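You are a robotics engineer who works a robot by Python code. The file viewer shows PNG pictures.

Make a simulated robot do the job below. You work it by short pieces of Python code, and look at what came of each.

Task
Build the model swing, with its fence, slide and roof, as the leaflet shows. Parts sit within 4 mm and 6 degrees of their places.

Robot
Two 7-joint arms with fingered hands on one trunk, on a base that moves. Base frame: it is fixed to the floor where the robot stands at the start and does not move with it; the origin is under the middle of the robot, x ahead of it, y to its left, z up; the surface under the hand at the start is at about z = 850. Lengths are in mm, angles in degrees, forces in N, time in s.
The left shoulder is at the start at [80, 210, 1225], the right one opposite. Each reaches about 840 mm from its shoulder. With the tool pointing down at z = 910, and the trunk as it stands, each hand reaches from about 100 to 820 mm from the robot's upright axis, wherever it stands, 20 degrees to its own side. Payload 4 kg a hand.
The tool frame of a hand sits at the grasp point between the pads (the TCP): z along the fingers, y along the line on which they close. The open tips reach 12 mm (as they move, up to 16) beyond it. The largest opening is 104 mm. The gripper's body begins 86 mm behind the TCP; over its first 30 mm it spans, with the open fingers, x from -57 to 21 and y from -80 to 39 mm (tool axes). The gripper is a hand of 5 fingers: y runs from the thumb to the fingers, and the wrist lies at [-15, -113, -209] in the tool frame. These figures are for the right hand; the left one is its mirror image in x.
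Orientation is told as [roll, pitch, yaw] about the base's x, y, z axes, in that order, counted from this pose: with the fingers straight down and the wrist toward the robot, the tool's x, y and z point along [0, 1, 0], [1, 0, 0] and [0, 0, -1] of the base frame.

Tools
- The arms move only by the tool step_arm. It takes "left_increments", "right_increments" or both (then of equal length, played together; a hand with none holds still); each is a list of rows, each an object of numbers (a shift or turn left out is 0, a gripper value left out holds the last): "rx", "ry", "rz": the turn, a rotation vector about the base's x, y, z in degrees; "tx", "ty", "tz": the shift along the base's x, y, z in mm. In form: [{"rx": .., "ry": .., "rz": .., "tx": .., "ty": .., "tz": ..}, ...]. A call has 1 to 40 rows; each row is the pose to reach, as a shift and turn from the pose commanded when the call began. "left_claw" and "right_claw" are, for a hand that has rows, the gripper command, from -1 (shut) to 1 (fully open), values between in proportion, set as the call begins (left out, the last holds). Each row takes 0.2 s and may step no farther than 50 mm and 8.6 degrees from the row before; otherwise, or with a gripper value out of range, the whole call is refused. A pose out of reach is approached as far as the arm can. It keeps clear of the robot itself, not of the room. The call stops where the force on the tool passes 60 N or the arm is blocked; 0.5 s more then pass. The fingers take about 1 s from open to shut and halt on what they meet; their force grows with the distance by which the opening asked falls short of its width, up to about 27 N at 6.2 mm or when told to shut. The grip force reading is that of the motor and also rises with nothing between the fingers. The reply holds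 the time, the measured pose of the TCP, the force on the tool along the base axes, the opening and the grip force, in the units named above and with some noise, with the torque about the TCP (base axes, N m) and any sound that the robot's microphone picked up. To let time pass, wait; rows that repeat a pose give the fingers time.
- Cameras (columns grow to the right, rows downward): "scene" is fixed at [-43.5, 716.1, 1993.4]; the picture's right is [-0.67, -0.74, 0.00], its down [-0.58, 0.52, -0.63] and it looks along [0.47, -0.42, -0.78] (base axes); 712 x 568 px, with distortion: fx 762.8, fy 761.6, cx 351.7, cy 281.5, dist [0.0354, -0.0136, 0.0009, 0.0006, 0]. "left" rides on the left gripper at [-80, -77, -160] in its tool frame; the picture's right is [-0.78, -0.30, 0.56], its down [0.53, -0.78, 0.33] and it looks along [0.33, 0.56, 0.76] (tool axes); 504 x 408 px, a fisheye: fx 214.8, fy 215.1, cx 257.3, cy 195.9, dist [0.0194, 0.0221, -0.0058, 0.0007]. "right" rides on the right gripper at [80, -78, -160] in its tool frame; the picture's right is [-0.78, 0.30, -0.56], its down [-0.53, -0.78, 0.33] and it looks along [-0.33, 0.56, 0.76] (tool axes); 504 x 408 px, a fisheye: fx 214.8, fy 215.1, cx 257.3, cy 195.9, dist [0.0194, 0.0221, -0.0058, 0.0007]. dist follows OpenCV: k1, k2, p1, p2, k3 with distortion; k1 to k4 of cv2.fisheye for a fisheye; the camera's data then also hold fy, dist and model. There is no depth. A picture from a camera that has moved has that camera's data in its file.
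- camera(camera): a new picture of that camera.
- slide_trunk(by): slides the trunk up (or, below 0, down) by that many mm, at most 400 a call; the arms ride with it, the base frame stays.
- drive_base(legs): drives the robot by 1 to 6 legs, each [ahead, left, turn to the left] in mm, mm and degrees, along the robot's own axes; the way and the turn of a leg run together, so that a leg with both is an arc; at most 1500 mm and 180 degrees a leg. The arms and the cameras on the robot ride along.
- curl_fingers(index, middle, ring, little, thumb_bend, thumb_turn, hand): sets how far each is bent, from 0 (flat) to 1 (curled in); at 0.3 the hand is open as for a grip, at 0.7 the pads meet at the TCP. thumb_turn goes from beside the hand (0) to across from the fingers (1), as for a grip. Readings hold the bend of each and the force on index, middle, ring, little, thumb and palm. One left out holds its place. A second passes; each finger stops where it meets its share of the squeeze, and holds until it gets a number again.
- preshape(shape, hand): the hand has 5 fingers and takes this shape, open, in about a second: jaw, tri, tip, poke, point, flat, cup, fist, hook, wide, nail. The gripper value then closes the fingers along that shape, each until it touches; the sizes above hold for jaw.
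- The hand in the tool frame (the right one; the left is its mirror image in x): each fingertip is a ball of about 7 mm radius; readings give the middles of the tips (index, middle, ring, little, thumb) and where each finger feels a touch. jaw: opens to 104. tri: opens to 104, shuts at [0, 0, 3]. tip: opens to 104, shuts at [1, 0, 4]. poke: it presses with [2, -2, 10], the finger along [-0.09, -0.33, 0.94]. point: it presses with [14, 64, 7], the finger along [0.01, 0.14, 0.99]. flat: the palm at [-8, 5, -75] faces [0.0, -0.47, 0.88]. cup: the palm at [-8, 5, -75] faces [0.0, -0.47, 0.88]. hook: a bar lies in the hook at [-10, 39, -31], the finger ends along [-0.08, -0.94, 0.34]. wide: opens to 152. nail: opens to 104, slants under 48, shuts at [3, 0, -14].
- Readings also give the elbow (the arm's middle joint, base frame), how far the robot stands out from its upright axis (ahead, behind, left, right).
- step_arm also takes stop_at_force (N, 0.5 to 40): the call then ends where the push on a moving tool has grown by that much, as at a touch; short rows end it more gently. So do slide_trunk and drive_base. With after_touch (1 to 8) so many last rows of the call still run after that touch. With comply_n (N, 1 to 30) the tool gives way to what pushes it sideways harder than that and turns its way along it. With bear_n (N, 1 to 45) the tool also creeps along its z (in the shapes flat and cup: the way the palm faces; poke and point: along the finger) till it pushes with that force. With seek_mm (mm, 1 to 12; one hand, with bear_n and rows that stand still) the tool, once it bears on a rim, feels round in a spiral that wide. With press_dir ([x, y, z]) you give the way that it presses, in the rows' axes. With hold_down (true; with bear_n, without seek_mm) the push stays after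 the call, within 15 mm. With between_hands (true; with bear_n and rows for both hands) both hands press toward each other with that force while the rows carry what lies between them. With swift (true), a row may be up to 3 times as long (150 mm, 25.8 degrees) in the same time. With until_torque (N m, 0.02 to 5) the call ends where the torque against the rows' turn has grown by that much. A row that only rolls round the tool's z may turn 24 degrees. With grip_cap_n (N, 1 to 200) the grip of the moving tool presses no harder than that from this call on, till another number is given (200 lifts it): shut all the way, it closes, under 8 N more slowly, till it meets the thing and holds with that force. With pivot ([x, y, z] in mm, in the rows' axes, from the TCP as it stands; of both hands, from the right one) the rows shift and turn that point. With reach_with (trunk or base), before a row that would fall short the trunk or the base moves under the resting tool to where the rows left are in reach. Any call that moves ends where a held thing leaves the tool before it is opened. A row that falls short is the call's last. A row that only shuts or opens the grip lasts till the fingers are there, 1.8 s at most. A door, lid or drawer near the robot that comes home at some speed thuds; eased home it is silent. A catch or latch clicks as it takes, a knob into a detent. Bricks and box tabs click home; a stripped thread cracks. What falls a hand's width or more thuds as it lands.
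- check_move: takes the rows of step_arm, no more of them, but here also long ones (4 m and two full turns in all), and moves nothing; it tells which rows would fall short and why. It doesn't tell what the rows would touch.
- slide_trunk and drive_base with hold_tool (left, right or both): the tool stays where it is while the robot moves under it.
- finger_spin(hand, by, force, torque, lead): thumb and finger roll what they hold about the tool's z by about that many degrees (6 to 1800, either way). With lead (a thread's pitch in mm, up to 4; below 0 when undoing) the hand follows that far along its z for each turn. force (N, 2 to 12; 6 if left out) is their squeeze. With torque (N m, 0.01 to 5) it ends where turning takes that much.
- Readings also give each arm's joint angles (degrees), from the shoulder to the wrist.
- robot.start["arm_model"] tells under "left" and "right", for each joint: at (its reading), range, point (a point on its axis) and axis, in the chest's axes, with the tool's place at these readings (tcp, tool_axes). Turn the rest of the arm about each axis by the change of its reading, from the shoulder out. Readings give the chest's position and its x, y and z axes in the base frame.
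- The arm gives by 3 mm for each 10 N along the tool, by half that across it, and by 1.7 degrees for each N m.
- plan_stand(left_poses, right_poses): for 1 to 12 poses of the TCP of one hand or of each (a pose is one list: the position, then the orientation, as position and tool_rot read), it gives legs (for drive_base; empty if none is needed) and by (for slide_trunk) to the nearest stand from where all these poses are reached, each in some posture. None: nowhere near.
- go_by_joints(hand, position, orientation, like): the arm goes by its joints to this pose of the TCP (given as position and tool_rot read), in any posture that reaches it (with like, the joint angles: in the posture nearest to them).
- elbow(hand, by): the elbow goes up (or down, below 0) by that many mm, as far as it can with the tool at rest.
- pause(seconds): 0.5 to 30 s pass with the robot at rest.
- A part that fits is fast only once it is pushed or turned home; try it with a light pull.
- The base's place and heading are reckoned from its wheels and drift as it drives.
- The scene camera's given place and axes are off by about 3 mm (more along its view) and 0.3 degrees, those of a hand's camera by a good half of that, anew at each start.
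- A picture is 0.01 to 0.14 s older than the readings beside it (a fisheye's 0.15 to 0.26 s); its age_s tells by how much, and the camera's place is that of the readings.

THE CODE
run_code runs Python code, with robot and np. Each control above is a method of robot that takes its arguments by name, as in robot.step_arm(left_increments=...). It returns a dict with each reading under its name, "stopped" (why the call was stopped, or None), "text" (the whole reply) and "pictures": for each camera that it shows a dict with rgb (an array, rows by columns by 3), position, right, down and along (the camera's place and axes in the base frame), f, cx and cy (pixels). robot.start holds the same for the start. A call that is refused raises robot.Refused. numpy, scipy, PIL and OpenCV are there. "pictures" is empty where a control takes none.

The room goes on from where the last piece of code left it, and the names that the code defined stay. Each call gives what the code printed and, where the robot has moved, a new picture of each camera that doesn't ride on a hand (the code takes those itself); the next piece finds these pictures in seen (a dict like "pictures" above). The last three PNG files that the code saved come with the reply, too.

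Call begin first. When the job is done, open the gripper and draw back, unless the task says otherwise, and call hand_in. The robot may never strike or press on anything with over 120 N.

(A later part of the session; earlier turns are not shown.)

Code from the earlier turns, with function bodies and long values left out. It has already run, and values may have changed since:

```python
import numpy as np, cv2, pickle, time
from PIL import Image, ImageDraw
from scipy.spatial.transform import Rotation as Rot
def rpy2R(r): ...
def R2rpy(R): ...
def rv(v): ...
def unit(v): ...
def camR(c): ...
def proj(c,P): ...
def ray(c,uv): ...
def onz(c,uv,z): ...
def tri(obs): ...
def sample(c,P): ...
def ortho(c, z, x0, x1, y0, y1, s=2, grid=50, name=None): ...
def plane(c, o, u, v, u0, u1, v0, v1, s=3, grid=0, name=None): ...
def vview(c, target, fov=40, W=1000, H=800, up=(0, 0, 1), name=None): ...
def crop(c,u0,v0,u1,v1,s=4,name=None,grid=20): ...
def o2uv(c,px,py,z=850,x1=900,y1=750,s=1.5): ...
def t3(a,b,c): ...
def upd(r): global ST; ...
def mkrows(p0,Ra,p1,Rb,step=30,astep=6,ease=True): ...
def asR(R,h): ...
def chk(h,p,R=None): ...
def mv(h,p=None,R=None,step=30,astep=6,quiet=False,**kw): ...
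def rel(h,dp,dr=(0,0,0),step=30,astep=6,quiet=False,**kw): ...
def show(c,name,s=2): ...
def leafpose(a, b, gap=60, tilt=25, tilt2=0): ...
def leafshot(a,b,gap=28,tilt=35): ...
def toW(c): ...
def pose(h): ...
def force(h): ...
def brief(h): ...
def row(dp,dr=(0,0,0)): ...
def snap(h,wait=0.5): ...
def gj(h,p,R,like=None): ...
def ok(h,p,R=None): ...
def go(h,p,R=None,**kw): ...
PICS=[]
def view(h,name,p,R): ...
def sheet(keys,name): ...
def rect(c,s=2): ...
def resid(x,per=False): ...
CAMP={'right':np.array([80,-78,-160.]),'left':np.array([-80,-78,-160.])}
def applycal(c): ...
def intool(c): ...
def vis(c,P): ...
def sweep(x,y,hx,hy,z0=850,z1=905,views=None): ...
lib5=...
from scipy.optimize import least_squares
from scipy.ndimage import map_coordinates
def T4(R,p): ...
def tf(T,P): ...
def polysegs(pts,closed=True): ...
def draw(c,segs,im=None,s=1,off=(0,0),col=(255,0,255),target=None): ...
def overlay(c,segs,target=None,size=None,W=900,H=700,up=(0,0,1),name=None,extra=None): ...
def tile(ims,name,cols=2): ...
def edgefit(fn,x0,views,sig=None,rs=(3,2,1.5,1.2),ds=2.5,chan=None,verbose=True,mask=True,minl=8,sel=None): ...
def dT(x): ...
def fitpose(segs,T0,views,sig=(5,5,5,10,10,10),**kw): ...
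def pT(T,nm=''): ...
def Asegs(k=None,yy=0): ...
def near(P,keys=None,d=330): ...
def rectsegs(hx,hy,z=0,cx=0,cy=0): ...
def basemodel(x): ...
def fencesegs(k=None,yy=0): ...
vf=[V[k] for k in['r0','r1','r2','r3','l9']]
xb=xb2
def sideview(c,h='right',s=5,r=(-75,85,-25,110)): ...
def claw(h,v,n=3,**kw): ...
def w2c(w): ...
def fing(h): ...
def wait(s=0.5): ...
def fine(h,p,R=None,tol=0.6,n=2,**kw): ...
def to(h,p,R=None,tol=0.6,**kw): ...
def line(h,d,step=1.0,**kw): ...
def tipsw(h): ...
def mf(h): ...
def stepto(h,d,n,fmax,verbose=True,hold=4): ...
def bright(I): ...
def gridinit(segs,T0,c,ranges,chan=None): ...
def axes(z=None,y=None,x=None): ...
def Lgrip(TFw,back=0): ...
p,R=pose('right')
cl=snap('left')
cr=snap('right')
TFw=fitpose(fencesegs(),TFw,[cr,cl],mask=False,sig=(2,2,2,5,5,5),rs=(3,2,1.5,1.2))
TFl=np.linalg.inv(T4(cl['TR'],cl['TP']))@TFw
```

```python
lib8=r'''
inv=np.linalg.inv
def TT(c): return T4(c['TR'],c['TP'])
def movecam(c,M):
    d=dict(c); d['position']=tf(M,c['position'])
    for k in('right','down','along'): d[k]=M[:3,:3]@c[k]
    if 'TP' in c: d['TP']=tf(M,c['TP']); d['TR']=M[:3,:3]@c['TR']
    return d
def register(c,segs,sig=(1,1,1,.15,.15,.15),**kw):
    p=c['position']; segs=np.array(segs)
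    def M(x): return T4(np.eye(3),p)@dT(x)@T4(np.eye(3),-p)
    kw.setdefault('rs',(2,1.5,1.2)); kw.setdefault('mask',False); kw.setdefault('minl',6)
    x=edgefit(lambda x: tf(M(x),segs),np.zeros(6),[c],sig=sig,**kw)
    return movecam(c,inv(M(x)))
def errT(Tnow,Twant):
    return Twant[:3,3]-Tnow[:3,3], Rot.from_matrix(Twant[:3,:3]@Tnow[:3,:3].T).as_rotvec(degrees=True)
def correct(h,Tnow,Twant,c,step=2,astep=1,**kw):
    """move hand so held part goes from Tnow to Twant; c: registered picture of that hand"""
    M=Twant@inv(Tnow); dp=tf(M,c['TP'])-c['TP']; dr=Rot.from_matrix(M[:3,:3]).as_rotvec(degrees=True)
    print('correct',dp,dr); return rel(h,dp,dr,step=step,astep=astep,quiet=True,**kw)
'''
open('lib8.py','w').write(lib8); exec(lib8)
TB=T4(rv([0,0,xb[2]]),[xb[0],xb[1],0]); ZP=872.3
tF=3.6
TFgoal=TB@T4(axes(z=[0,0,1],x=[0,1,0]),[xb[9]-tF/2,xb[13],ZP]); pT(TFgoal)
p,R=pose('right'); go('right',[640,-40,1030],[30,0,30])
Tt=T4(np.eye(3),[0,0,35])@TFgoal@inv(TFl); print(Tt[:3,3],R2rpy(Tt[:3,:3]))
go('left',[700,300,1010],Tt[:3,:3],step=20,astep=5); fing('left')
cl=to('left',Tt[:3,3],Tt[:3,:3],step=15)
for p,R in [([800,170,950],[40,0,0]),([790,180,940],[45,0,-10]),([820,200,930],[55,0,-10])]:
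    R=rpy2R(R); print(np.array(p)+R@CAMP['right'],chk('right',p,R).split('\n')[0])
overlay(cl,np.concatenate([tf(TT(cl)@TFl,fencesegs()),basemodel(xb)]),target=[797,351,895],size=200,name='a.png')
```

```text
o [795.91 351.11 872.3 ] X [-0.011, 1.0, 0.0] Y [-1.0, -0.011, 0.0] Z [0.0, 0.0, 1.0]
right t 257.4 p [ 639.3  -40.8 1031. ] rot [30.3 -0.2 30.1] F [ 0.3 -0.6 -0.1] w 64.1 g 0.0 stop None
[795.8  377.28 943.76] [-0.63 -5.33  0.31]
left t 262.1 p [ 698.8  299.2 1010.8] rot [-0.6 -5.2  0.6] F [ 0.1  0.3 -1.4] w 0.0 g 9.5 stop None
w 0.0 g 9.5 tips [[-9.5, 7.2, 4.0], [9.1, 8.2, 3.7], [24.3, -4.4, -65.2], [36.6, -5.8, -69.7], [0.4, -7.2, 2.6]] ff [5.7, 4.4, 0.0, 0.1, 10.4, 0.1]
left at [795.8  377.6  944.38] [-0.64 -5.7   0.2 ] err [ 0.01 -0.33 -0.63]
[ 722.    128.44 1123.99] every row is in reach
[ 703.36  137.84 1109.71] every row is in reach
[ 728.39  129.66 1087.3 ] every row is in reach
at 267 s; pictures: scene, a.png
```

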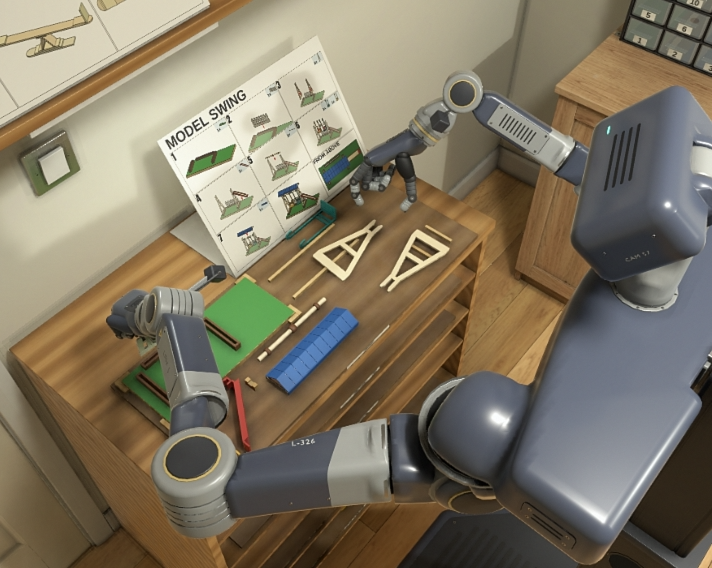

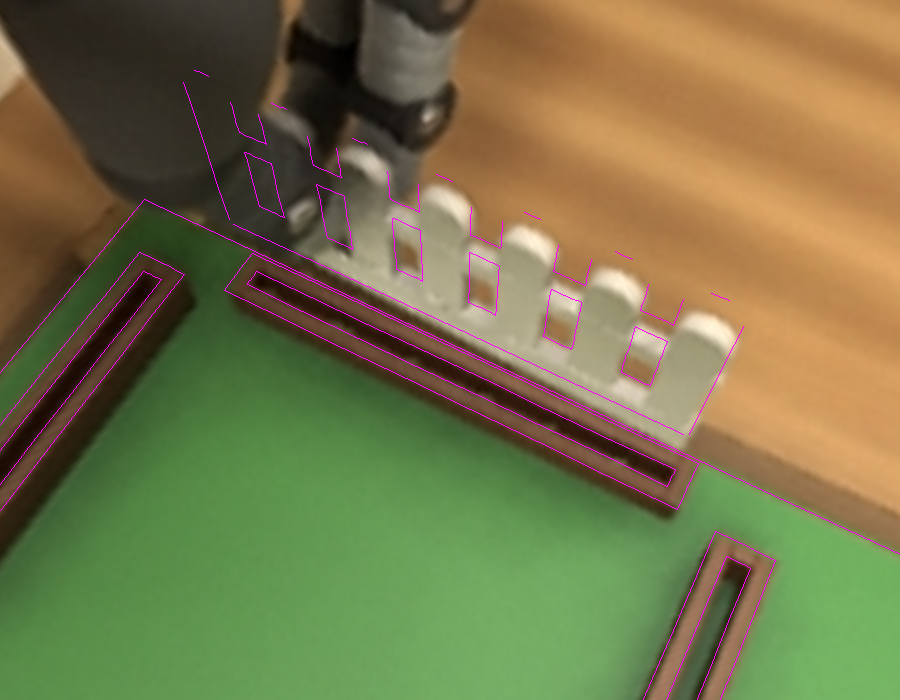

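```python
lib9=r'''
def prism(poly,y0,y1,T=None):
    """poly in (X,Z), extruded along Y"""
    A=np.array([(a,y0,b) for a,b in poly],float); B=np.array([(a,y1,b) for a,b in poly],float)
    if T is not None: A=tf(T,A); B=tf(T,B)
    return (A,B)
def box(x0,x1,y0,y1,z0,z1): return prism([(x0,z0),(x1,z0),(x1,z1),(x0,z1)],y0,y1)
def sedges(solids):
    S=[]
    for A,B in solids:
        n=len(A)
        for i in range(n): S+=[(A[i],A[(i+1)%n]),(B[i],B[(i+1)%n]),(A[i],B[i])]
    return np.array(S)
def tsol(T,solids): return [(tf(T,A),tf(T,B)) for A,B in solids]
def dens(Pl,step=6):
    out=[]
    for i in range(len(Pl)):
        a,b=Pl[i],Pl[(i+1)%len(Pl)]; n=max(1,int(np.linalg.norm(b-a)/step))
        out+=[a+(b-a)*t/n for t in range(n)]
    return np.array(out)
def rmask(c,solids,ss=4):
    H,W=c['rgb'].shape[:2]; m=np.zeros((H*ss,W*ss),np.uint8)
    for A,B in solids:
        n=len(A); faces=[A,B]+[np.array([A[i],A[(i+1)%n],B[(i+1)%n],B[i]]) for i in range(n)]
        for F in faces:
            uv=(proj(c,dens(F))+.5)*ss-.5
            cv2.fillPoly(m,[np.round(uv*16).astype(np.int32)],1,shift=4)
    return m
def silpts(c,solids,T,ds=2.0,occ=None):
    S=sedges(solids); P=[];D=[];I=[]
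    for k,(a,b) in enumerate(S):
        L=np.linalg.norm(b-a)
        if L<0.5: continue
        n=max(1,int(round(L/ds)))
        for t in (np.arange(n)+.5)/n: P.append(a+t*(b-a)); D.append((b-a)/L); I.append((k,t))
    P=np.array(P); D=np.array(D); I=np.array(I); m=rmask(c,tsol(T,solids))
    uv=proj(c,tf(T,P)); t=proj(c,tf(T,P+.2*D))-uv; tl=np.linalg.norm(t,axis=1); t/=tl[:,None]+1e-9; n=np.stack([-t[:,1],t[:,0]],1)
    def at(q,m=m):
        q=np.round((q+.5)*4-.5).astype(int); return m[np.clip(q[:,1],0,m.shape[0]-1),np.clip(q[:,0],0,m.shape[1]-1)]>0
    a=at(uv+.45*n); b=at(uv-.45*n); keep=(a!=b)&(tl>0.03); n=np.where(a[:,None],-n,n)
    keep&=~at(uv+1.5*n)&~at(uv+1.0*n)&at(uv-1.0*n)
    if c['name']!='scene': keep&=(uv[:,0]>4)&(uv[:,0]<499)&(uv[:,1]>4)&(uv[:,1]<403)&(np.hypot(uv[:,0]-257,uv[:,1]-196)<245)
    if occ is not None: keep&=~at(uv,rmask(c,occ))
    return P[keep],uv[keep],n[keep],t[keep],I[keep]
def findedge(I,uv,n,t,r,minl):
    o=np.arange(-r-.75,r+.76,.25); Q=uv[:,None]+o[None,:,None]*n[:,None]; prof=0
    for sh in(-.5,0,.5):
        Qs=Q+sh*t[:,None]; prof=prof+map_coordinates(I,[Qs[...,1],Qs[...,0]],order=1,mode='nearest')/3
    g=prof[:,:-4]-prof[:,4:]; oo=o[2:-2]; g=(g[:,:-2]+2*g[:,1:-1]+g[:,2:])/4; oo=oo[1:-1]
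    j=g.argmax(1); gm=g.max(1); jj=np.clip(j,1,len(oo)-2); ar=np.arange(len(j))
    den=g[ar,jj-1]-2*g[ar,jj]+g[ar,jj+1]; dd=np.clip(.5*(g[ar,jj-1]-g[ar,jj+1])/np.minimum(den,-1e-6),-1,1)
    return oo[jj]+dd*.25,(j==jj)&(gm>minl),gm
def silfit(sol,T0,views,chan,sig=(4,4,4,8,8,8),rs=(4,3,2,1.5,1.2),minl=10,k0=None,ksig=None,inside=None,ctr=None,verbose=True,occ=None):
    """sol: solids or function k->solids"""
    fs=sol if callable(sol) else (lambda k: sol); k0=np.array([] if k0 is None else k0,float)
    x0=np.r_[np.zeros(6),k0,0.1]; x=x0.copy(); sg=np.r_[sig,np.ones(len(k0))*5 if ksig is None else ksig,0.3]
    if ctr is None: ctr=sedges(fs(k0)).reshape(-1,3).mean(0)
    C=T4(np.eye(3),ctr); Ci=inv(C); TT_=lambda x: T0@C@dT(x[:6])@Ci
    imgs=[chan(c['rgb'].astype(float)) for c in views]
    for r in rs:
        obs=[]
        for c,I in zip(views,imgs):
            P,uv,n,t,ix=silpts(c,fs(x[6:-1]),TT_(x),occ=occ)
            if len(P)==0: continue
            off,good,gm=findedge(I,uv,n,t,r,minl); q=uv+off[:,None]*n
            if inside is not None:
                qi=np.round(q-1.5*n).astype(int); good&=inside(c['rgb'][np.clip(qi[:,1],0,c['rgb'].shape[0]-1),np.clip(qi[:,0],0,c['rgb'].shape[1]-1)].astype(float))
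            obs.append((c,P[good],q[good],n[good],np.minimum(gm[good]/(3*minl),1),ix[good]))
        def res(x,pr=True):
            T=TT_(x); out=[]
            if len(k0): S=sedges(fs(x[6:-1]))
            for c,P,q,n,w,ix in obs:
                if len(k0): kk=ix[:,0].astype(int); P=S[kk,0]+(S[kk,1]-S[kk,0])*ix[:,1:]
                out.append((((proj(c,tf(T,P))-q)*n).sum(1)+x[-1])*w/0.3 if len(P) else np.zeros(0))
            return np.concatenate(out+[(x-x0)/sg*2]) if pr else out
        s=least_squares(res,x,loss='cauchy',f_scale=1.5); x=s.x
    if verbose:
        o=res(x,False); sd=np.sqrt(np.diag(np.linalg.pinv(s.jac.T@s.jac)))*2
        print('sil',np.round(x,2),'n',[len(a) for a in o],'med',[round(float(np.median(np.abs(a)))*.3,2) if len(a) else None for a in o],'sd',np.round(sd[:6],2))
    return (TT_(x),x[6:-1]) if len(k0) else TT_(x)
def silshow(c,items,target=None,size=None,W=800,H=700,up=(0,0,1),segs=None,name=None):
    sols=[s for sol,T in items for s in tsol(T,sol)]; Pp=sedges(sols).reshape(-1,3)
    if target is None: target=(Pp.max(0)+Pp.min(0))/2
    if size is None: size=np.linalg.norm(Pp-target,axis=1).max()*2.4
    target=np.array(target,float); fov=2*np.degrees(np.arctan(size/2/np.linalg.norm(target-c['position'])))
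    if abs(unit(target-c['position'])@np.array(up))>.95: up=(1,0,0)
    v=vview(c,target,min(fov,110),W,H,up); img=v['rgb'].copy(); v['cx']-=0; 
    for j,(sol,T) in enumerate(items):
        m=rmask(v,tsol(T,sol),1); e=m-cv2.erode(m,np.ones((3,3),np.uint8),borderValue=1)
        img[e>0]=[(255,0,255),(0,255,255),(255,0,0),(0,0,255)][j%4]
    im=Image.fromarray(img)
    if segs is not None: draw(v,segs,im,1,(.5,.5),col=(255,255,0))
    if name: im.save(name)
    return im
def fencesol(k=None):
    hw,t=(54.6,tF) if k is None else k
    pw=10; pit=(2*hw-0.6-pw)/6; S=[box(-hw,hw,-t,0,0,12.5),box(-hw,hw,-t,0,30.5,36.3)]
    for i in range(7):
        a=-hw+.3+pw/2+i*pit
        S.append(prism([(a-5,5),(a+5,5)]+[(a+5*np.cos(u),44.6+5*np.sin(u)) for u in np.radians([0,30,60,90,120,150,180])],-t,0))
    return S
chB=lambda I: I[...,2]*.7+I.min(-1)*.3
'''
open('lib9.py','w').write(lib9); exec(lib9)
claw('right',w2c(8),3)
go('right',[800,170,960],[45,0,-10],step=20)
cr=snap('right',0.6); cl=snap('left')
cl=register(cl,basemodel(xb)); cr=register(cr,basemodel(xb))
T=TT(cl)@TFl
T,k=silfit(fencesol,T,[cl,cr],chB,k0=[54.6,3.6],ksig=[1,1],rs=(5,4,3,2,1.5,1.2),inside=lambda q:q.min(-1)>110); pT(T); print(k)
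tile([silshow(c,[(fencesol(k),T)],segs=basemodel(xb),size=170) for c in(cl,cr)],'a.png'); pT(inv(TT(cl))@T)
```

```text
right t 273.6 p [803.6 168.2 958.8] rot [44.5  0.1 -9.9] F [-0.7  0.5 -0.4] w 8.5 g 0.0 stop None
fit [ 0.42 -1.01 -0.4   0.02 -0.04 -0.03] n [693] med px [0.08]
fit [ 0.27  6.64  3.42 -1.24 -0.04 -0.13] n [629] med px [0.19]
sil [ 0.43  1.67 -3.63 -3.45 -0.59 -1.68 55.61  3.61  0.  ] n [196, 94] med [0.13, 0.14] sd [0.21 0.33 0.43 0.32 0.34 0.19]
 o [797.06 353.01 903.03] X [0.02, 1.0, 0.009] Y [-0.998, 0.02, -0.065] Z [-0.066, -0.008, 0.998]
[55.61  3.61]
 o [-24.9   -3.27  40.28] X [1.0, 0.025, -0.02] Y [0.024, -0.999, -0.033] Z [-0.021, 0.033, -0.999]
at 275 s; pictures: scene, a.png
```

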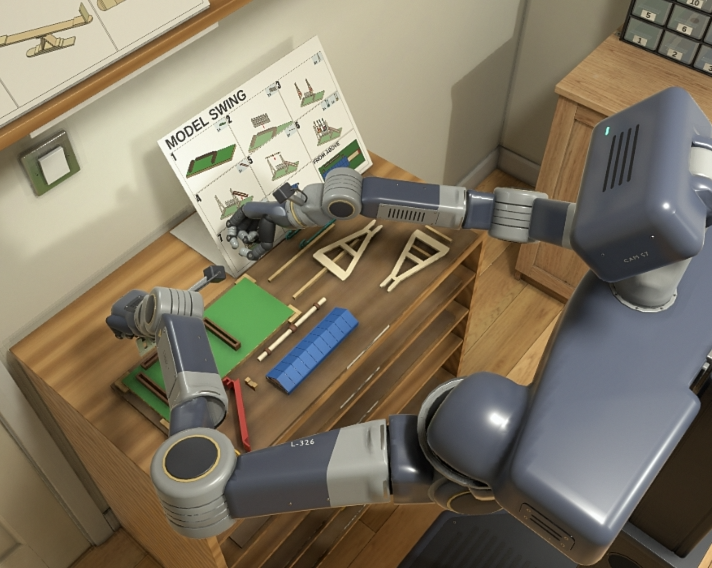

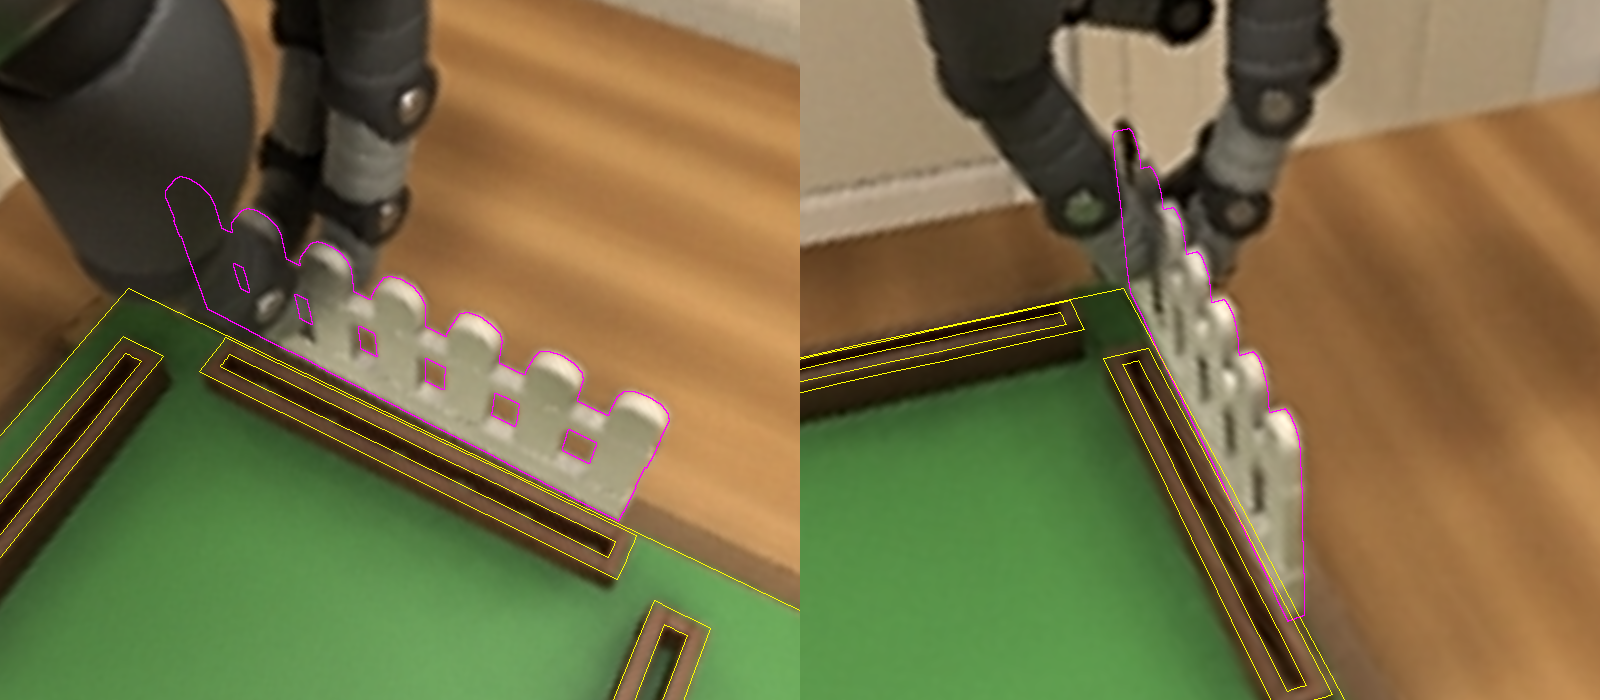

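```python
cl2=snap('left',1.0); cr2=snap('right',0)
Ls=[c for c in PICS if c['name']=='left'][-5:]
print([c['t'] for c in Ls]); fing('left')
tile([silshow(intool(c),[(fencesol(),inv(TT(cl))@T)],up=(0,0,-1),size=130,W=640,H=520) for c in Ls[1:]],'a.png')
print(cr2['position'],[c for c in PICS if c['name']=='right'][-2]['position'])
tile([overlay(cr2,basemodel(xb),size=330,W=1400,H=1000)],'b.png',1)
```

```text
[265.3, 266.3, 267.2, 274.7, 275.7]
w 0.0 g 9.9 tips [[-7.7, 6.2, 4.4], [9.2, 8.2, 4.3], [24.3, -4.4, -65.2], [36.6, -5.8, -69.7], [0.2, -7.3, 2.8]] ff [5.5, 4.5, 0.0, 0.1, 10.3, 0.0]
[ 716.52  128.21 1130.75] [ 716.61  128.15 1130.85]
at 276 s; pictures: scene, a.png, b.png
```

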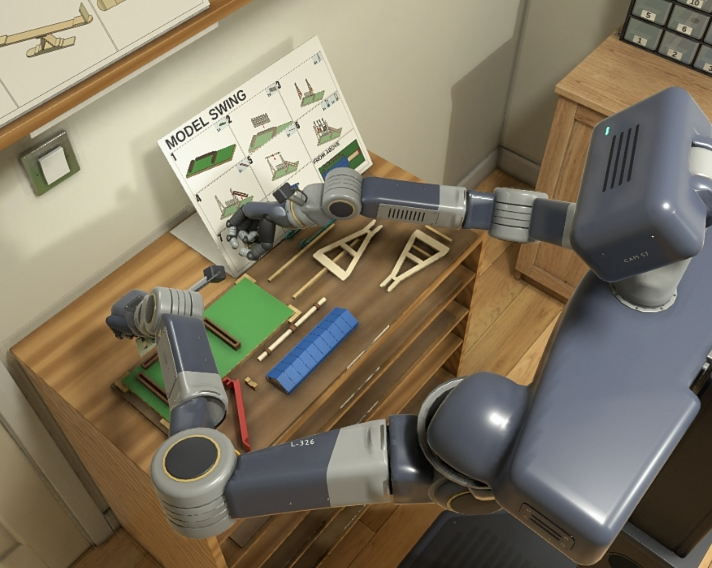

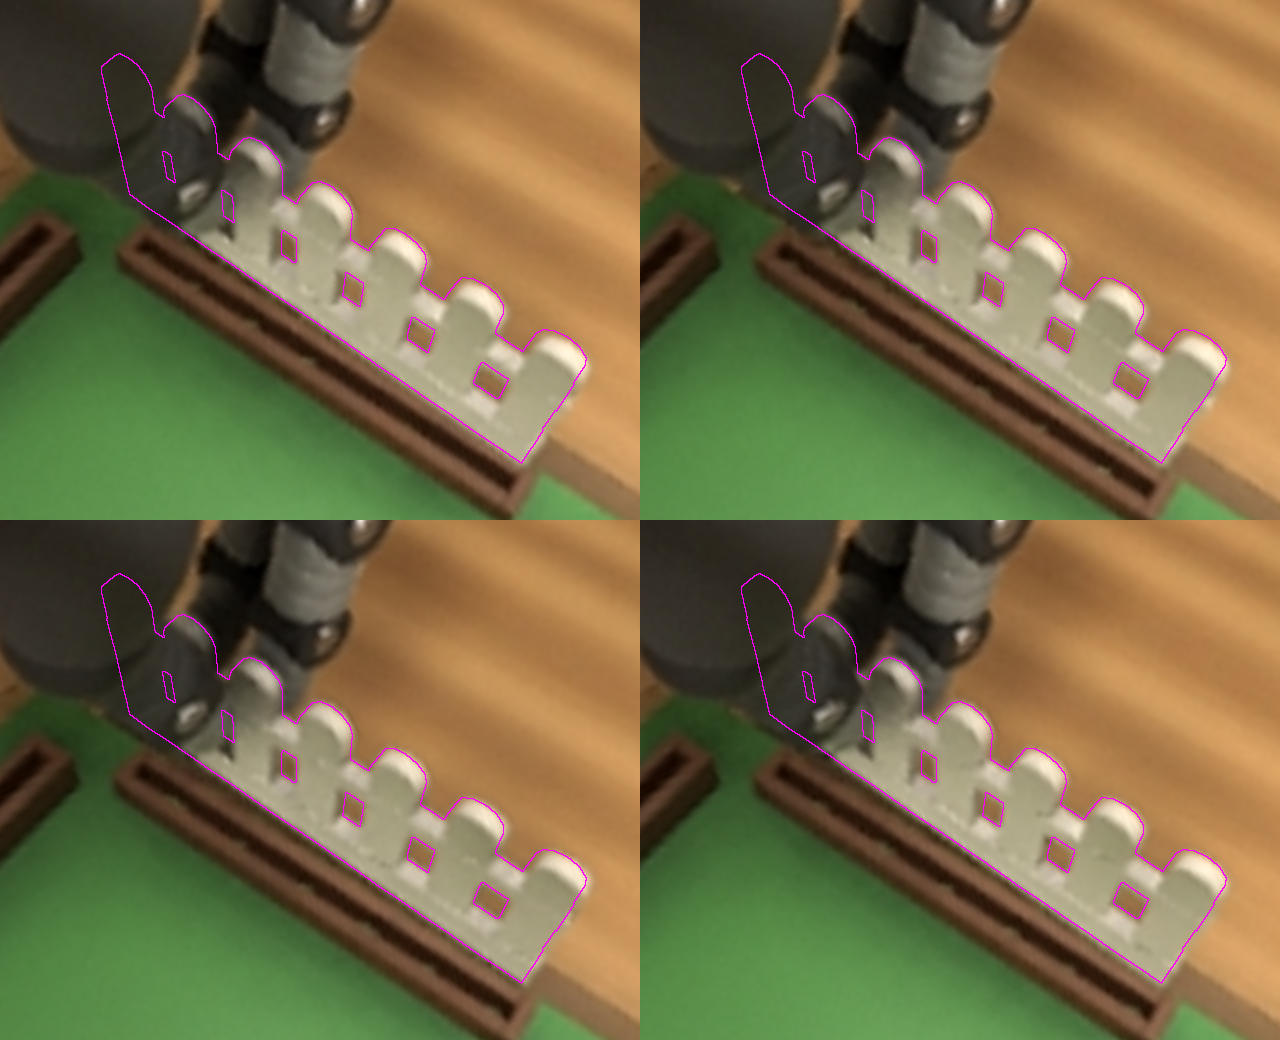

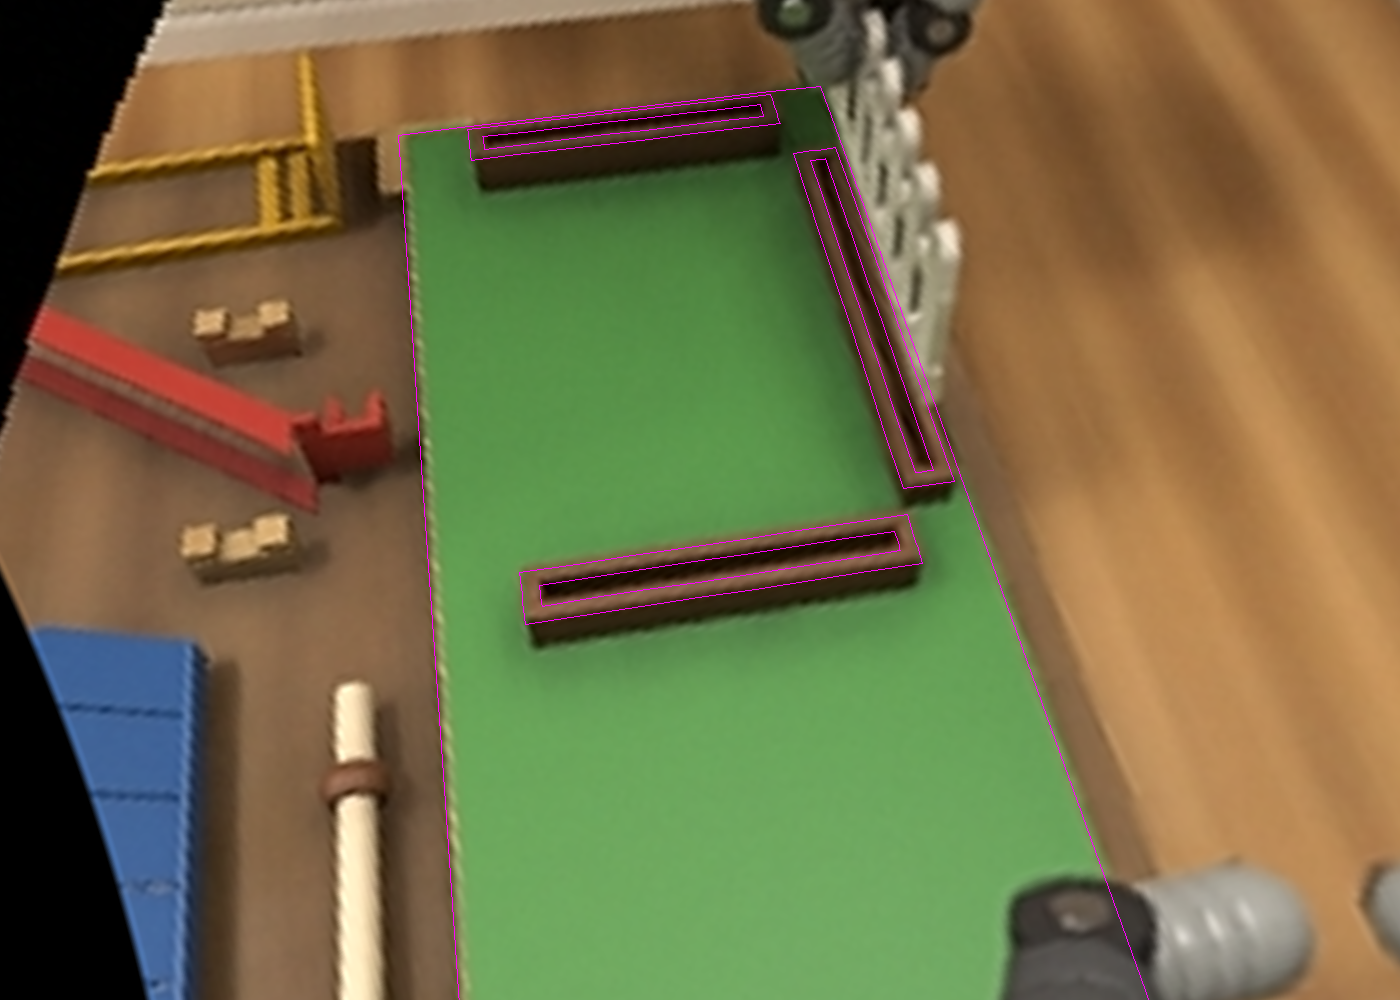

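```python
rob=lambda r,c=1.5,w=0.33: w*np.sign(r)*c*np.sqrt(np.log1p((r/c)**2))
lib5=lib5.replace("return np.concatenate(out+[(x-x0)/sig*3]) if pr else out","return np.concatenate([rob(o) for o in out]+[(x-x0)/sig]) if pr else out").replace("s=least_squares(res,x,loss='cauchy',f_scale=1.5); x=s.x","s=least_squares(res,x); x=s.x")
lib9=lib9.replace("return np.concatenate(out+[(x-x0)/sg*2]) if pr else out","return np.concatenate([rob(o) for o in out]+[(x-x0)/sg]) if pr else out").replace("s=least_squares(res,x,loss='cauchy',f_scale=1.5); x=s.x","s=least_squares(res,x); x=s.x").replace("s.jac.T@s.jac)))*2","s.jac.T@s.jac)))")
lib8=lib8.replace("sig=(1,1,1,.15,.15,.15)","sig=(.6,.6,.6,.07,.07,.07)")
exec(lib5); exec(lib8); exec(lib9)
cl=register(cl2,basemodel(xb)); cr=register(cr2,basemodel(xb))
T,k=silfit(fencesol,T,[cl,cr],chB,k0=[54.6,3.6],ksig=[.01,1],rs=(4,3,2,1.5,1.2),inside=lambda q:q.min(-1)>110); pT(T); print(k)
tile([silshow(c,[(fencesol(k),T)],segs=basemodel(xb),size=170) for c in(cl,cr)],'a.png'); pT(inv(TT(cl))@T)
for i in (2,3):
    pass
T_,k_=silfit(fencesol,T4(np.array([[-1,0,0],[0,0,1],[0,1,0]],float).T@rv([0,1.2,0]),[702.55,-187.7,863.84]),vf,chB,k0=[54.6,3.6],ksig=[1,1],rs=(2,1.5,1.2)); pT(T_); print(k_)
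```

```text
fit [ 0.48 -0.79 -0.29 -0.03 -0.03 -0.02] n [690] med px [0.09]
fit [ 0.39  1.09  0.14  0.04 -0.03 -0.04] n [609] med px [0.12]
sil [-0.82  0.94  1.53 -0.03 -0.18 -0.26 54.6   3.48  0.11] n [205, 98] med [0.15, 0.13] sd [0.16 0.38 0.47 0.43 0.43 0.24]
 o [796.02 352.32 904.49] X [0.024, 1.0, 0.013] Y [-0.998, 0.025, -0.066] Z [-0.066, -0.011, 0.998]
[54.6   3.48]
 o [-25.57  -4.17  38.7 ] X [0.999, 0.029, -0.022] Y [0.028, -0.999, -0.033] Z [-0.023, 0.032, -0.999]
sil [ 0.01  0.33  0.19 -0.48  0.   -0.12 54.8   0.04  0.13] n [711, 725, 712, 725, 701] med [0.12, 0.1, 0.12, 0.13, 0.12] sd [0.07 0.14 0.08 0.2  0.1  0.15]
 o [ 702.54 -187.52  863.87] X [-1.0, -0.021, -0.002] Y [-0.002, -0.009, 1.0] Z [-0.021, 1.0, 0.008]
[54.8   0.04]
at 276 s; pictures: a.png
```

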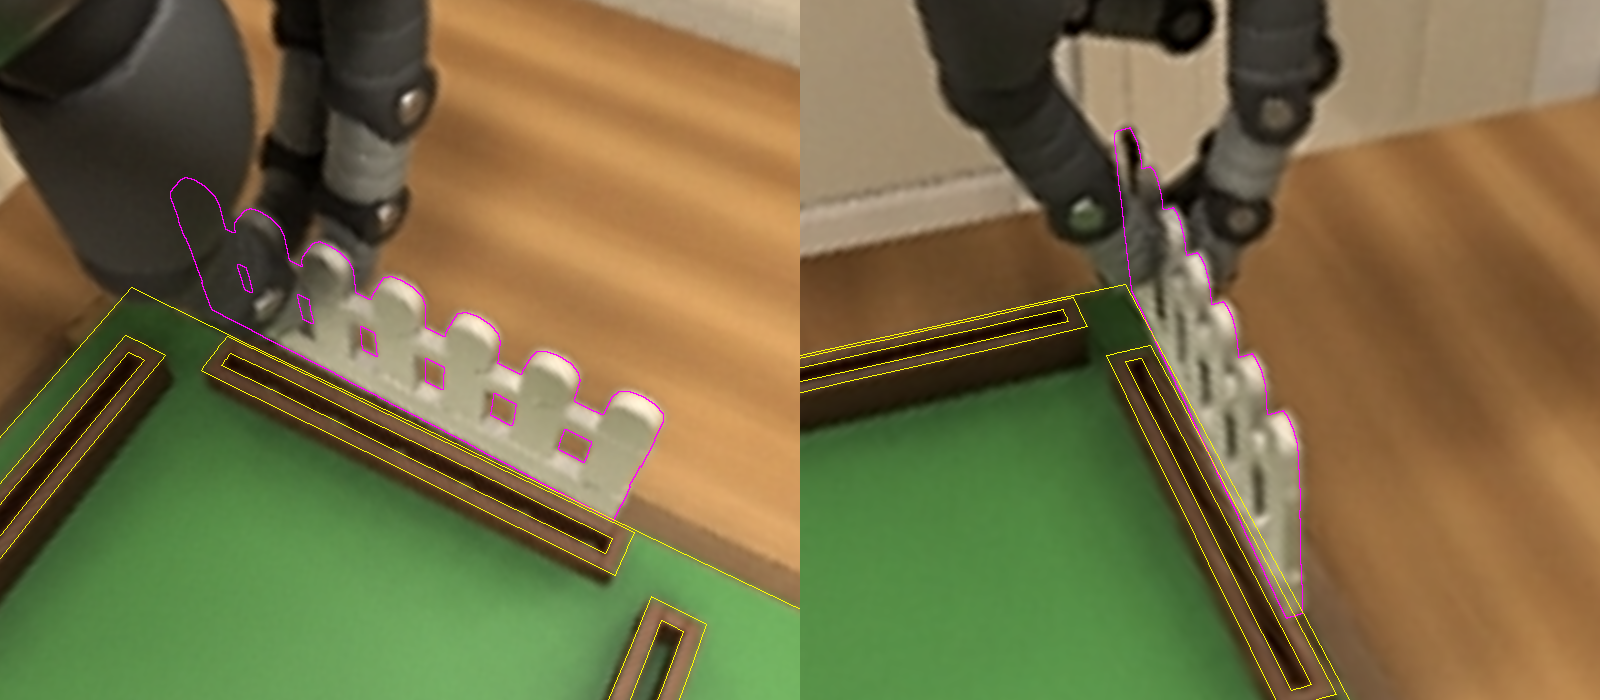

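```python
tF=3.6; inF=lambda q:q.min(-1)>110
up=lambda z: T4(np.eye(3),[0,0,z])
def meas(sol,Th,h,chan,inside,others=('left','right'),base=True,**kw):
    wait(0.7); cs={k:snap(k,0) for k in others}
    if base: cs={k:register(c,basemodel(xb),verbose=False) for k,c in cs.items()}
    T=silfit(sol,TT(cs[h])@Th,list(cs.values()),chan,inside=inside,**kw)
    return T,inv(TT(cs[h]))@T,cs
TFl=inv(TT(cl))@T
correct('left',T,up(13.5)@TFgoal,cl,step=3)
T,TFl,cs=meas(fencesol(),TFl,'left',chB,inF,rs=(2,1.5,1.2),sig=(1,1,1,2,2,2)); pT(TFl); print(errT(T,TFgoal))
tile([silshow(c,[(fencesol(),T)],segs=basemodel(xb),size=150) for c in cs.values()],'a.png')
```

```text
correct [  1.51  -0.7  -19.08] [-0.7   3.78  2.  ]
sil [ 0.1   0.04 -0.07  0.08  0.13 -0.2   0.07] n [213, 84] med [0.17, 0.14] sd [0.12 0.23 0.43 0.34 0.36 0.27]
 o [-25.54  -4.25  38.76] X [0.999, 0.032, -0.02] Y [0.032, -0.999, -0.035] Z [-0.021, 0.034, -0.999]
(array([  0.04,  -0.64, -14.13]), array([-0.05, -0.03, -0.05]))
at 279 s; pictures: scene, a.png
```

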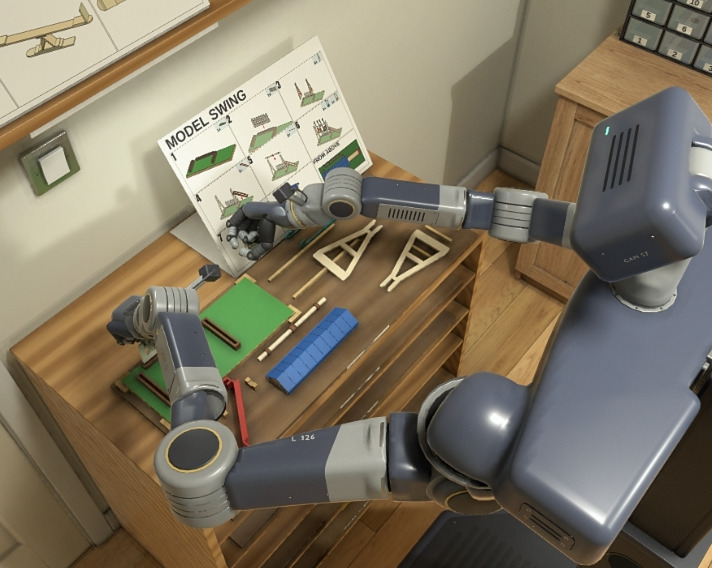

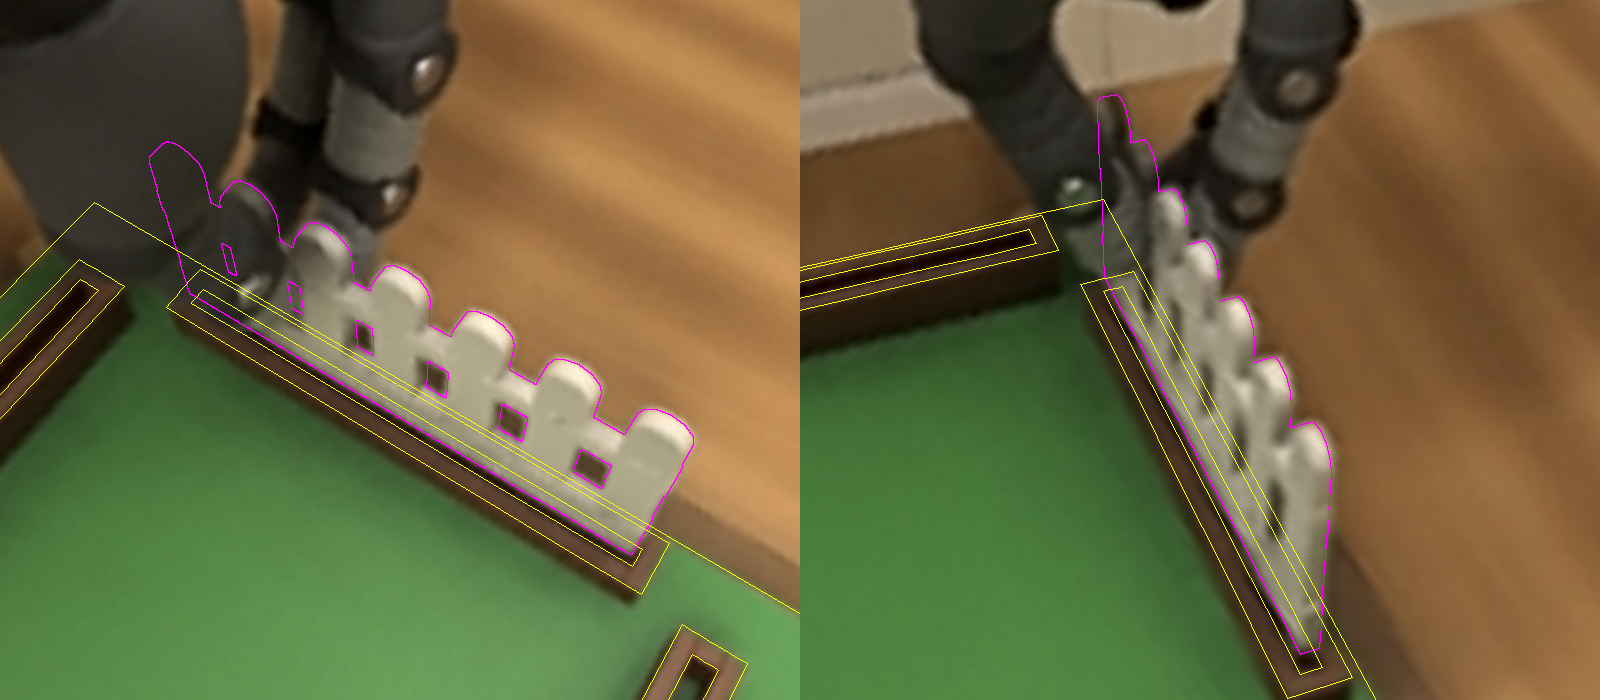

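```python
rel('left',[0,-0.6,-2],quiet=True)
hit=stepto('left',[0,0,-1],7,1.2)
T,TFl2,cs=meas(fencesol(),TFl,'left',chB,inF,rs=(2,1.5,1.2),sig=(1,1,1,2,2,2),occ=[box(780,795.2,290,412,860,882.5)]); pT(TFl2); print(errT(T,TFgoal))
tile([silshow(c,[(fencesol(),T)],size=150) for c in cs.values()],'a.png')
```

```text
0 [798.8  376.69 922.5 ] F [ 0.17 -0.07  0.1 ] w 0.0 ff [5.8, 4.4, 0.0, 0.1, 10.3, 0.0] 
1 [798.78 378.01 921.4 ] F [-0.01  0.17  0.19] w 0.0 ff [6.0, 4.1, 0.0, 0.0, 10.3, 0.0] 
2 [798.72 375.39 920.2 ] F [0.18 0.76 0.05] w 0.0 ff [6.0, 4.1, 0.0, 0.1, 10.3, 0.0] 
3 [798.66 376.41 919.3 ] F [0.09 0.27 0.24] w 0.0 ff [6.0, 4.2, 0.0, 0.0, 10.3, 0.0] 
4 [797.88 377.33 918.1 ] F [0.26 0.51 0.7 ] w 0.0 ff [6.2, 4.2, 0.1, 0.0, 10.5, 0.0] 
5 [797.89 377.43 918.1 ] F [0.14 1.48 0.52] w 0.0 ff [5.7, 4.5, 0.0, 0.0, 10.3, 0.1] 
6 [798.18 377.29 916.1 ] F [0.24 1.91 1.01] w 0.0 ff [6.0, 4.6, 0.1, 0.1, 10.7, 0.0] 
sil [ 0.25  0.23  0.75 -1.26  2.28 -0.39  0.11] n [173, 90] med [0.17, 0.16] sd [0.12 0.24 0.44 0.35 0.4  0.3 ]
 o [-26.74  -3.71  38.06] X [0.999, 0.038, 0.02] Y [0.038, -0.999, -0.013] Z [0.02, 0.013, -1.0]
(array([-0.9 ,  0.79, -6.6 ]), array([2.24, 1.32, 0.25]))
at 288 s; pictures: scene, a.png
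```

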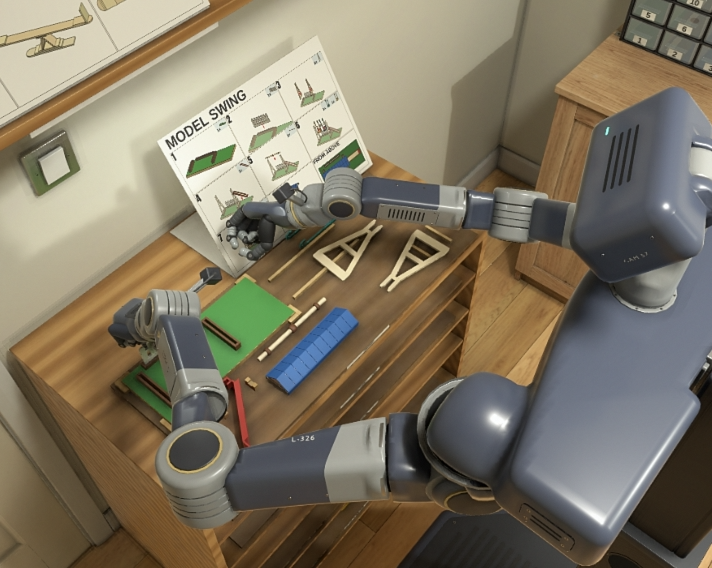

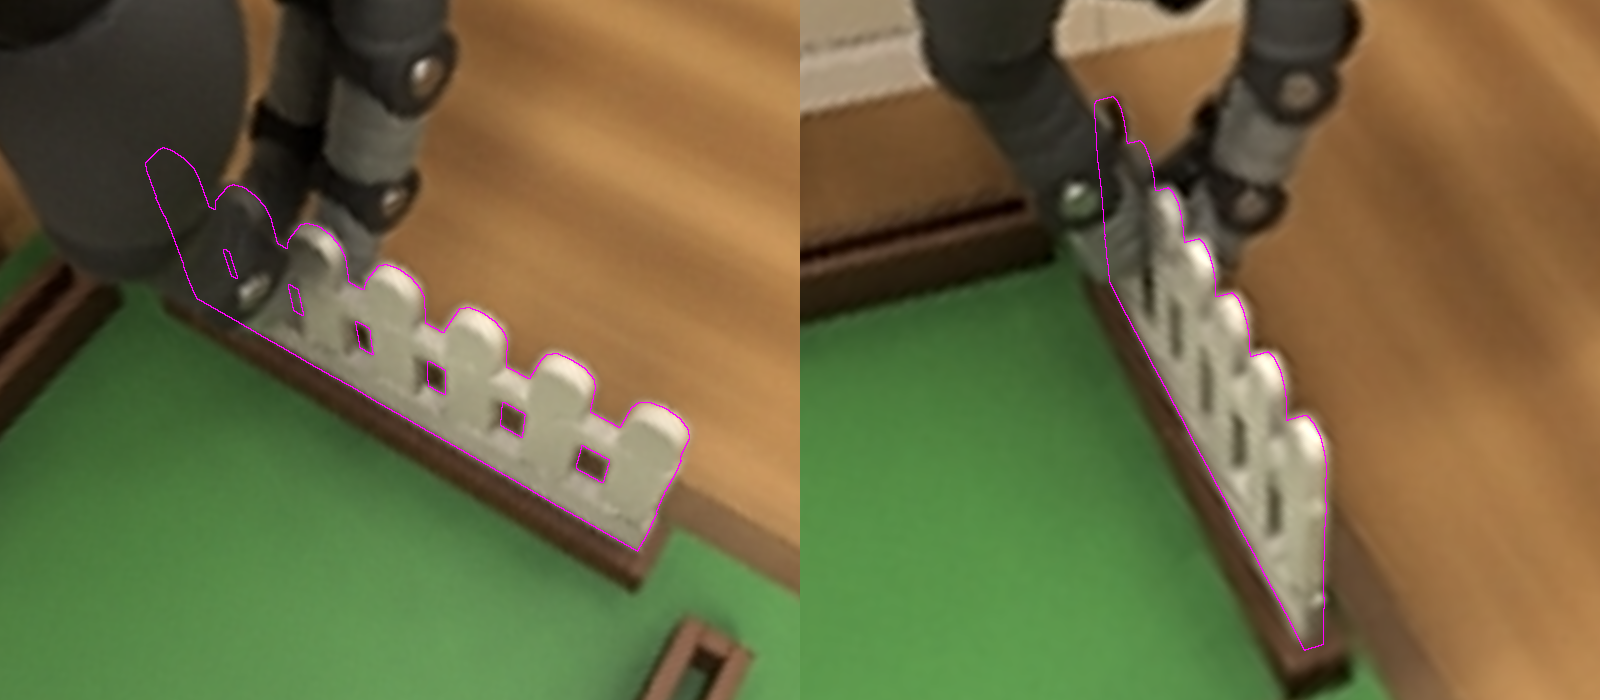

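```python
def pivot(h,pt,dp,dr,n=4,**kw):
    p,R=pose(h); rows=[]
    for i in range(1,n+1):
        s=i/n; M=rv(np.array(dr)*s); rows.append(row(pt+M@(p-pt)+np.array(dp)*s-p,np.array(dr)*s))
    r=upd(robot.step_arm(**{h+'_increments':rows+[rows[-1]]*3},**kw)); print(h,pose(h)[0],'F',mf(h),r['stopped'] or ''); return r
rel('left',[0,1.0,0],quiet=True); wait(0.8); print(mf('left'))
pivot('left',tf(T,[40,0,0]),[-0.3,0,0],[1.5,0.6,0])
hit=stepto('left',[0,0,-1],5,1.5)
T,TFl2,cs=meas(fencesol(),TFl2,'left',chB,inF,rs=(2,1.5,1.2),sig=(1,1,1,2,2,2),occ=[box(785,795.2,290,412,860,882.5)]); pT(TFl2); print(errT(T,TFgoal))
tile([silshow(c,[(fencesol(),T)],size=150) for c in cs.values()],'a.png')
```

```text
[-0.01  1.76  0.73]
left [798.39 377.36 916.6 ] F [-0.08  1.31  0.76] 
0 [798.03 377.71 915.6 ] F [0.15 0.56 0.15] w 0.0 ff [6.3, 4.4, 0.0, 0.0, 10.6, 0.0] 
1 [798.06 378.62 913.8 ] F [0.25 1.41 0.3 ] w 0.0 ff [6.5, 4.3, 0.0, 0.0, 10.6, 0.1] 
2 [798.37 378.67 913.3 ] F [0.45 1.85 0.41] w 0.0 ff [6.5, 4.4, 0.1, 0.0, 10.7, 0.1] 
3 [798.26 377.88 913.3 ] F [0.06 2.35 0.69] w 0.0 ff [6.5, 4.3, 0.0, 0.1, 10.7, 0.1] 
4 [798.78 378.01 912.9 ] F [-0.22  2.08  1.83] w 0.0 ff [6.5, 4.3, 0.0, 0.1, 11.0, 0.0] 
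sil [ 0.4  -0.25  1.83  0.63  3.72  0.34  0.09] n [139, 80] med [0.19, 0.13] sd [0.14 0.25 0.45 0.42 0.42 0.32]
 o [-28.62  -3.9   36.09] X [0.996, 0.031, 0.085] Y [0.033, -0.999, -0.024] Z [0.084, 0.027, -0.996]
(array([-0.75,  0.7 , -3.92]), array([ 4.65,  0.06, -0.08]))
at 297 s; pictures: scene, a.png
```

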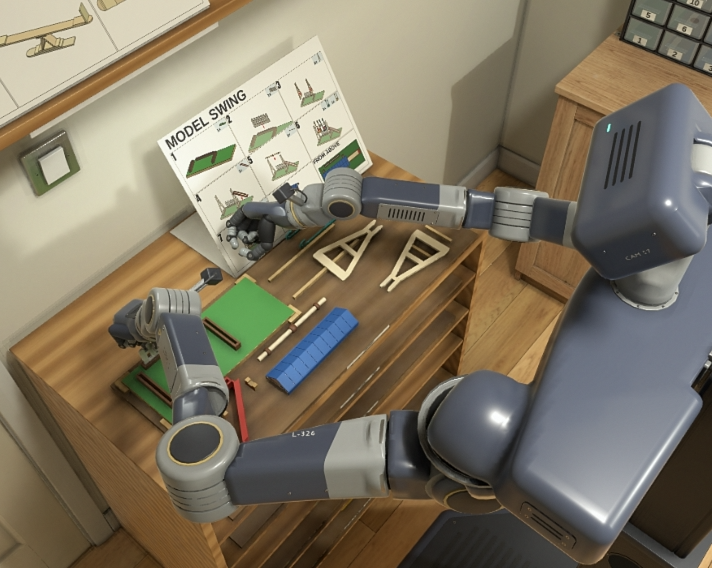

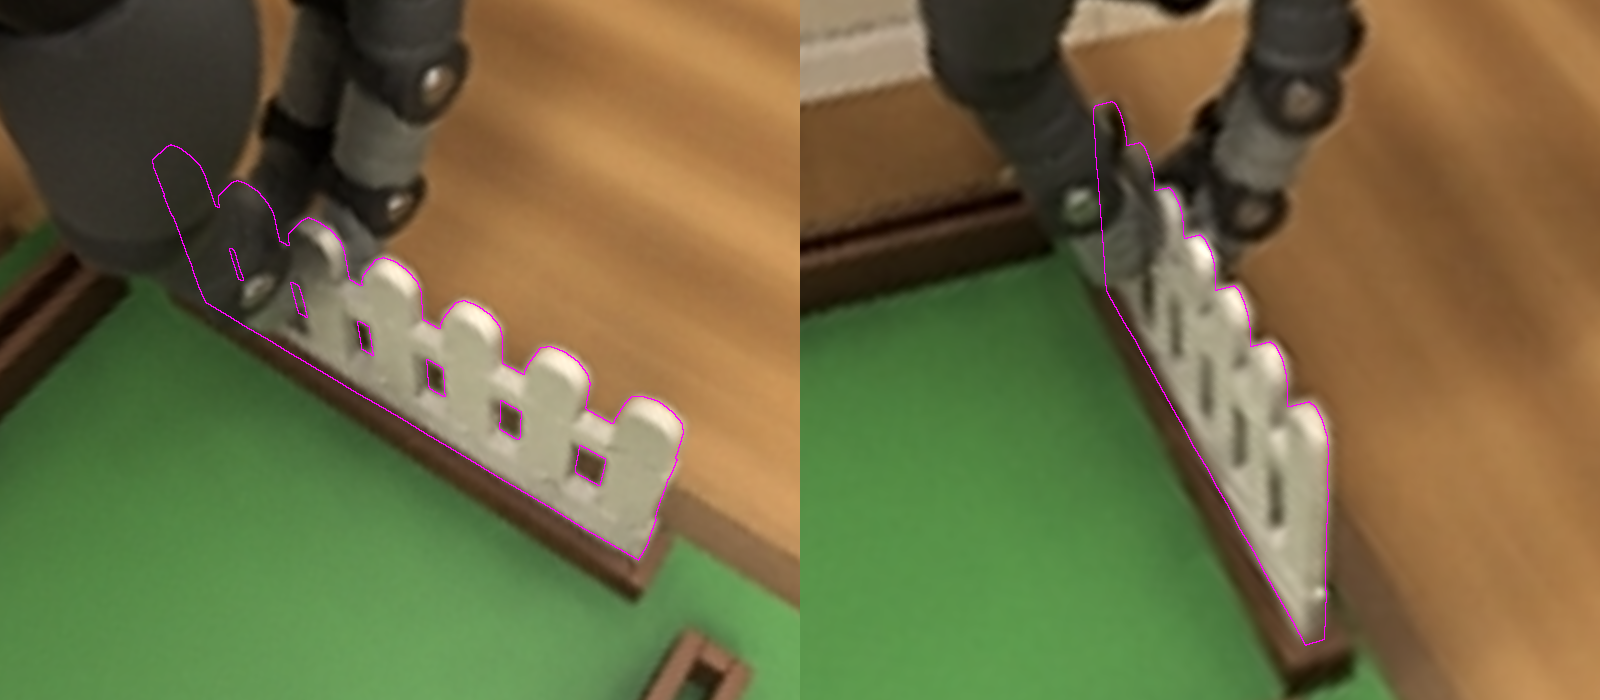

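```python
rel('left',[0,0,0.5],quiet=True)
for i in range(5):
    upd(robot.step_arm(left_increments=[row([0,0.7,0])]*5)); f=mf('left'); print(f)
    if f[1]<0.35: break
for i in range(3):
    pivot('left',tf(TFgoal,[54,0,0]),[0,0,0],[1.2,0,0])
    if mf('left')[1]>1.0 or mf('left')[2]>2: break
T,TFl2,cs=meas(fencesol(),TFl2,'left',chB,inF,rs=(3,2,1.5,1.2),sig=(1,1,1,2,2,2),occ=[box(785,795.2,290,412,860,882.5)]); pT(TFl2); print(errT(T,TFgoal))
```

```text
[-0.08  3.35  2.29]
[0.14 2.61 2.01]
[-0.14  1.31  2.32]
[0.19 0.83 2.42]
[ 0.74 -0.85  0.88]
left [799.6 378.1 911.6] F [-0.18 -1.53  0.8 ] 
left [798.75 378.52 910.5 ] F [ 0.08 -1.58  1.69] 
left [798.88 378.   910.2 ] F [ 0.1  -0.    2.39] 
sil [-0.54 -0.04 -0.03  0.35 -0.76  0.26  0.05] n [119, 49] med [0.2, 0.15] sd [0.17 0.27 0.48 0.61 0.47 0.38]
 o [-28.7   -4.08  36.1 ] X [0.997, 0.027, 0.072] Y [0.029, -0.999, -0.03] Z [0.071, 0.032, -0.997]
(array([-0.22, -0.65,  0.07]), array([ 0.05, -0.29, -0.25]))
at 308 s; pictures: scene
```

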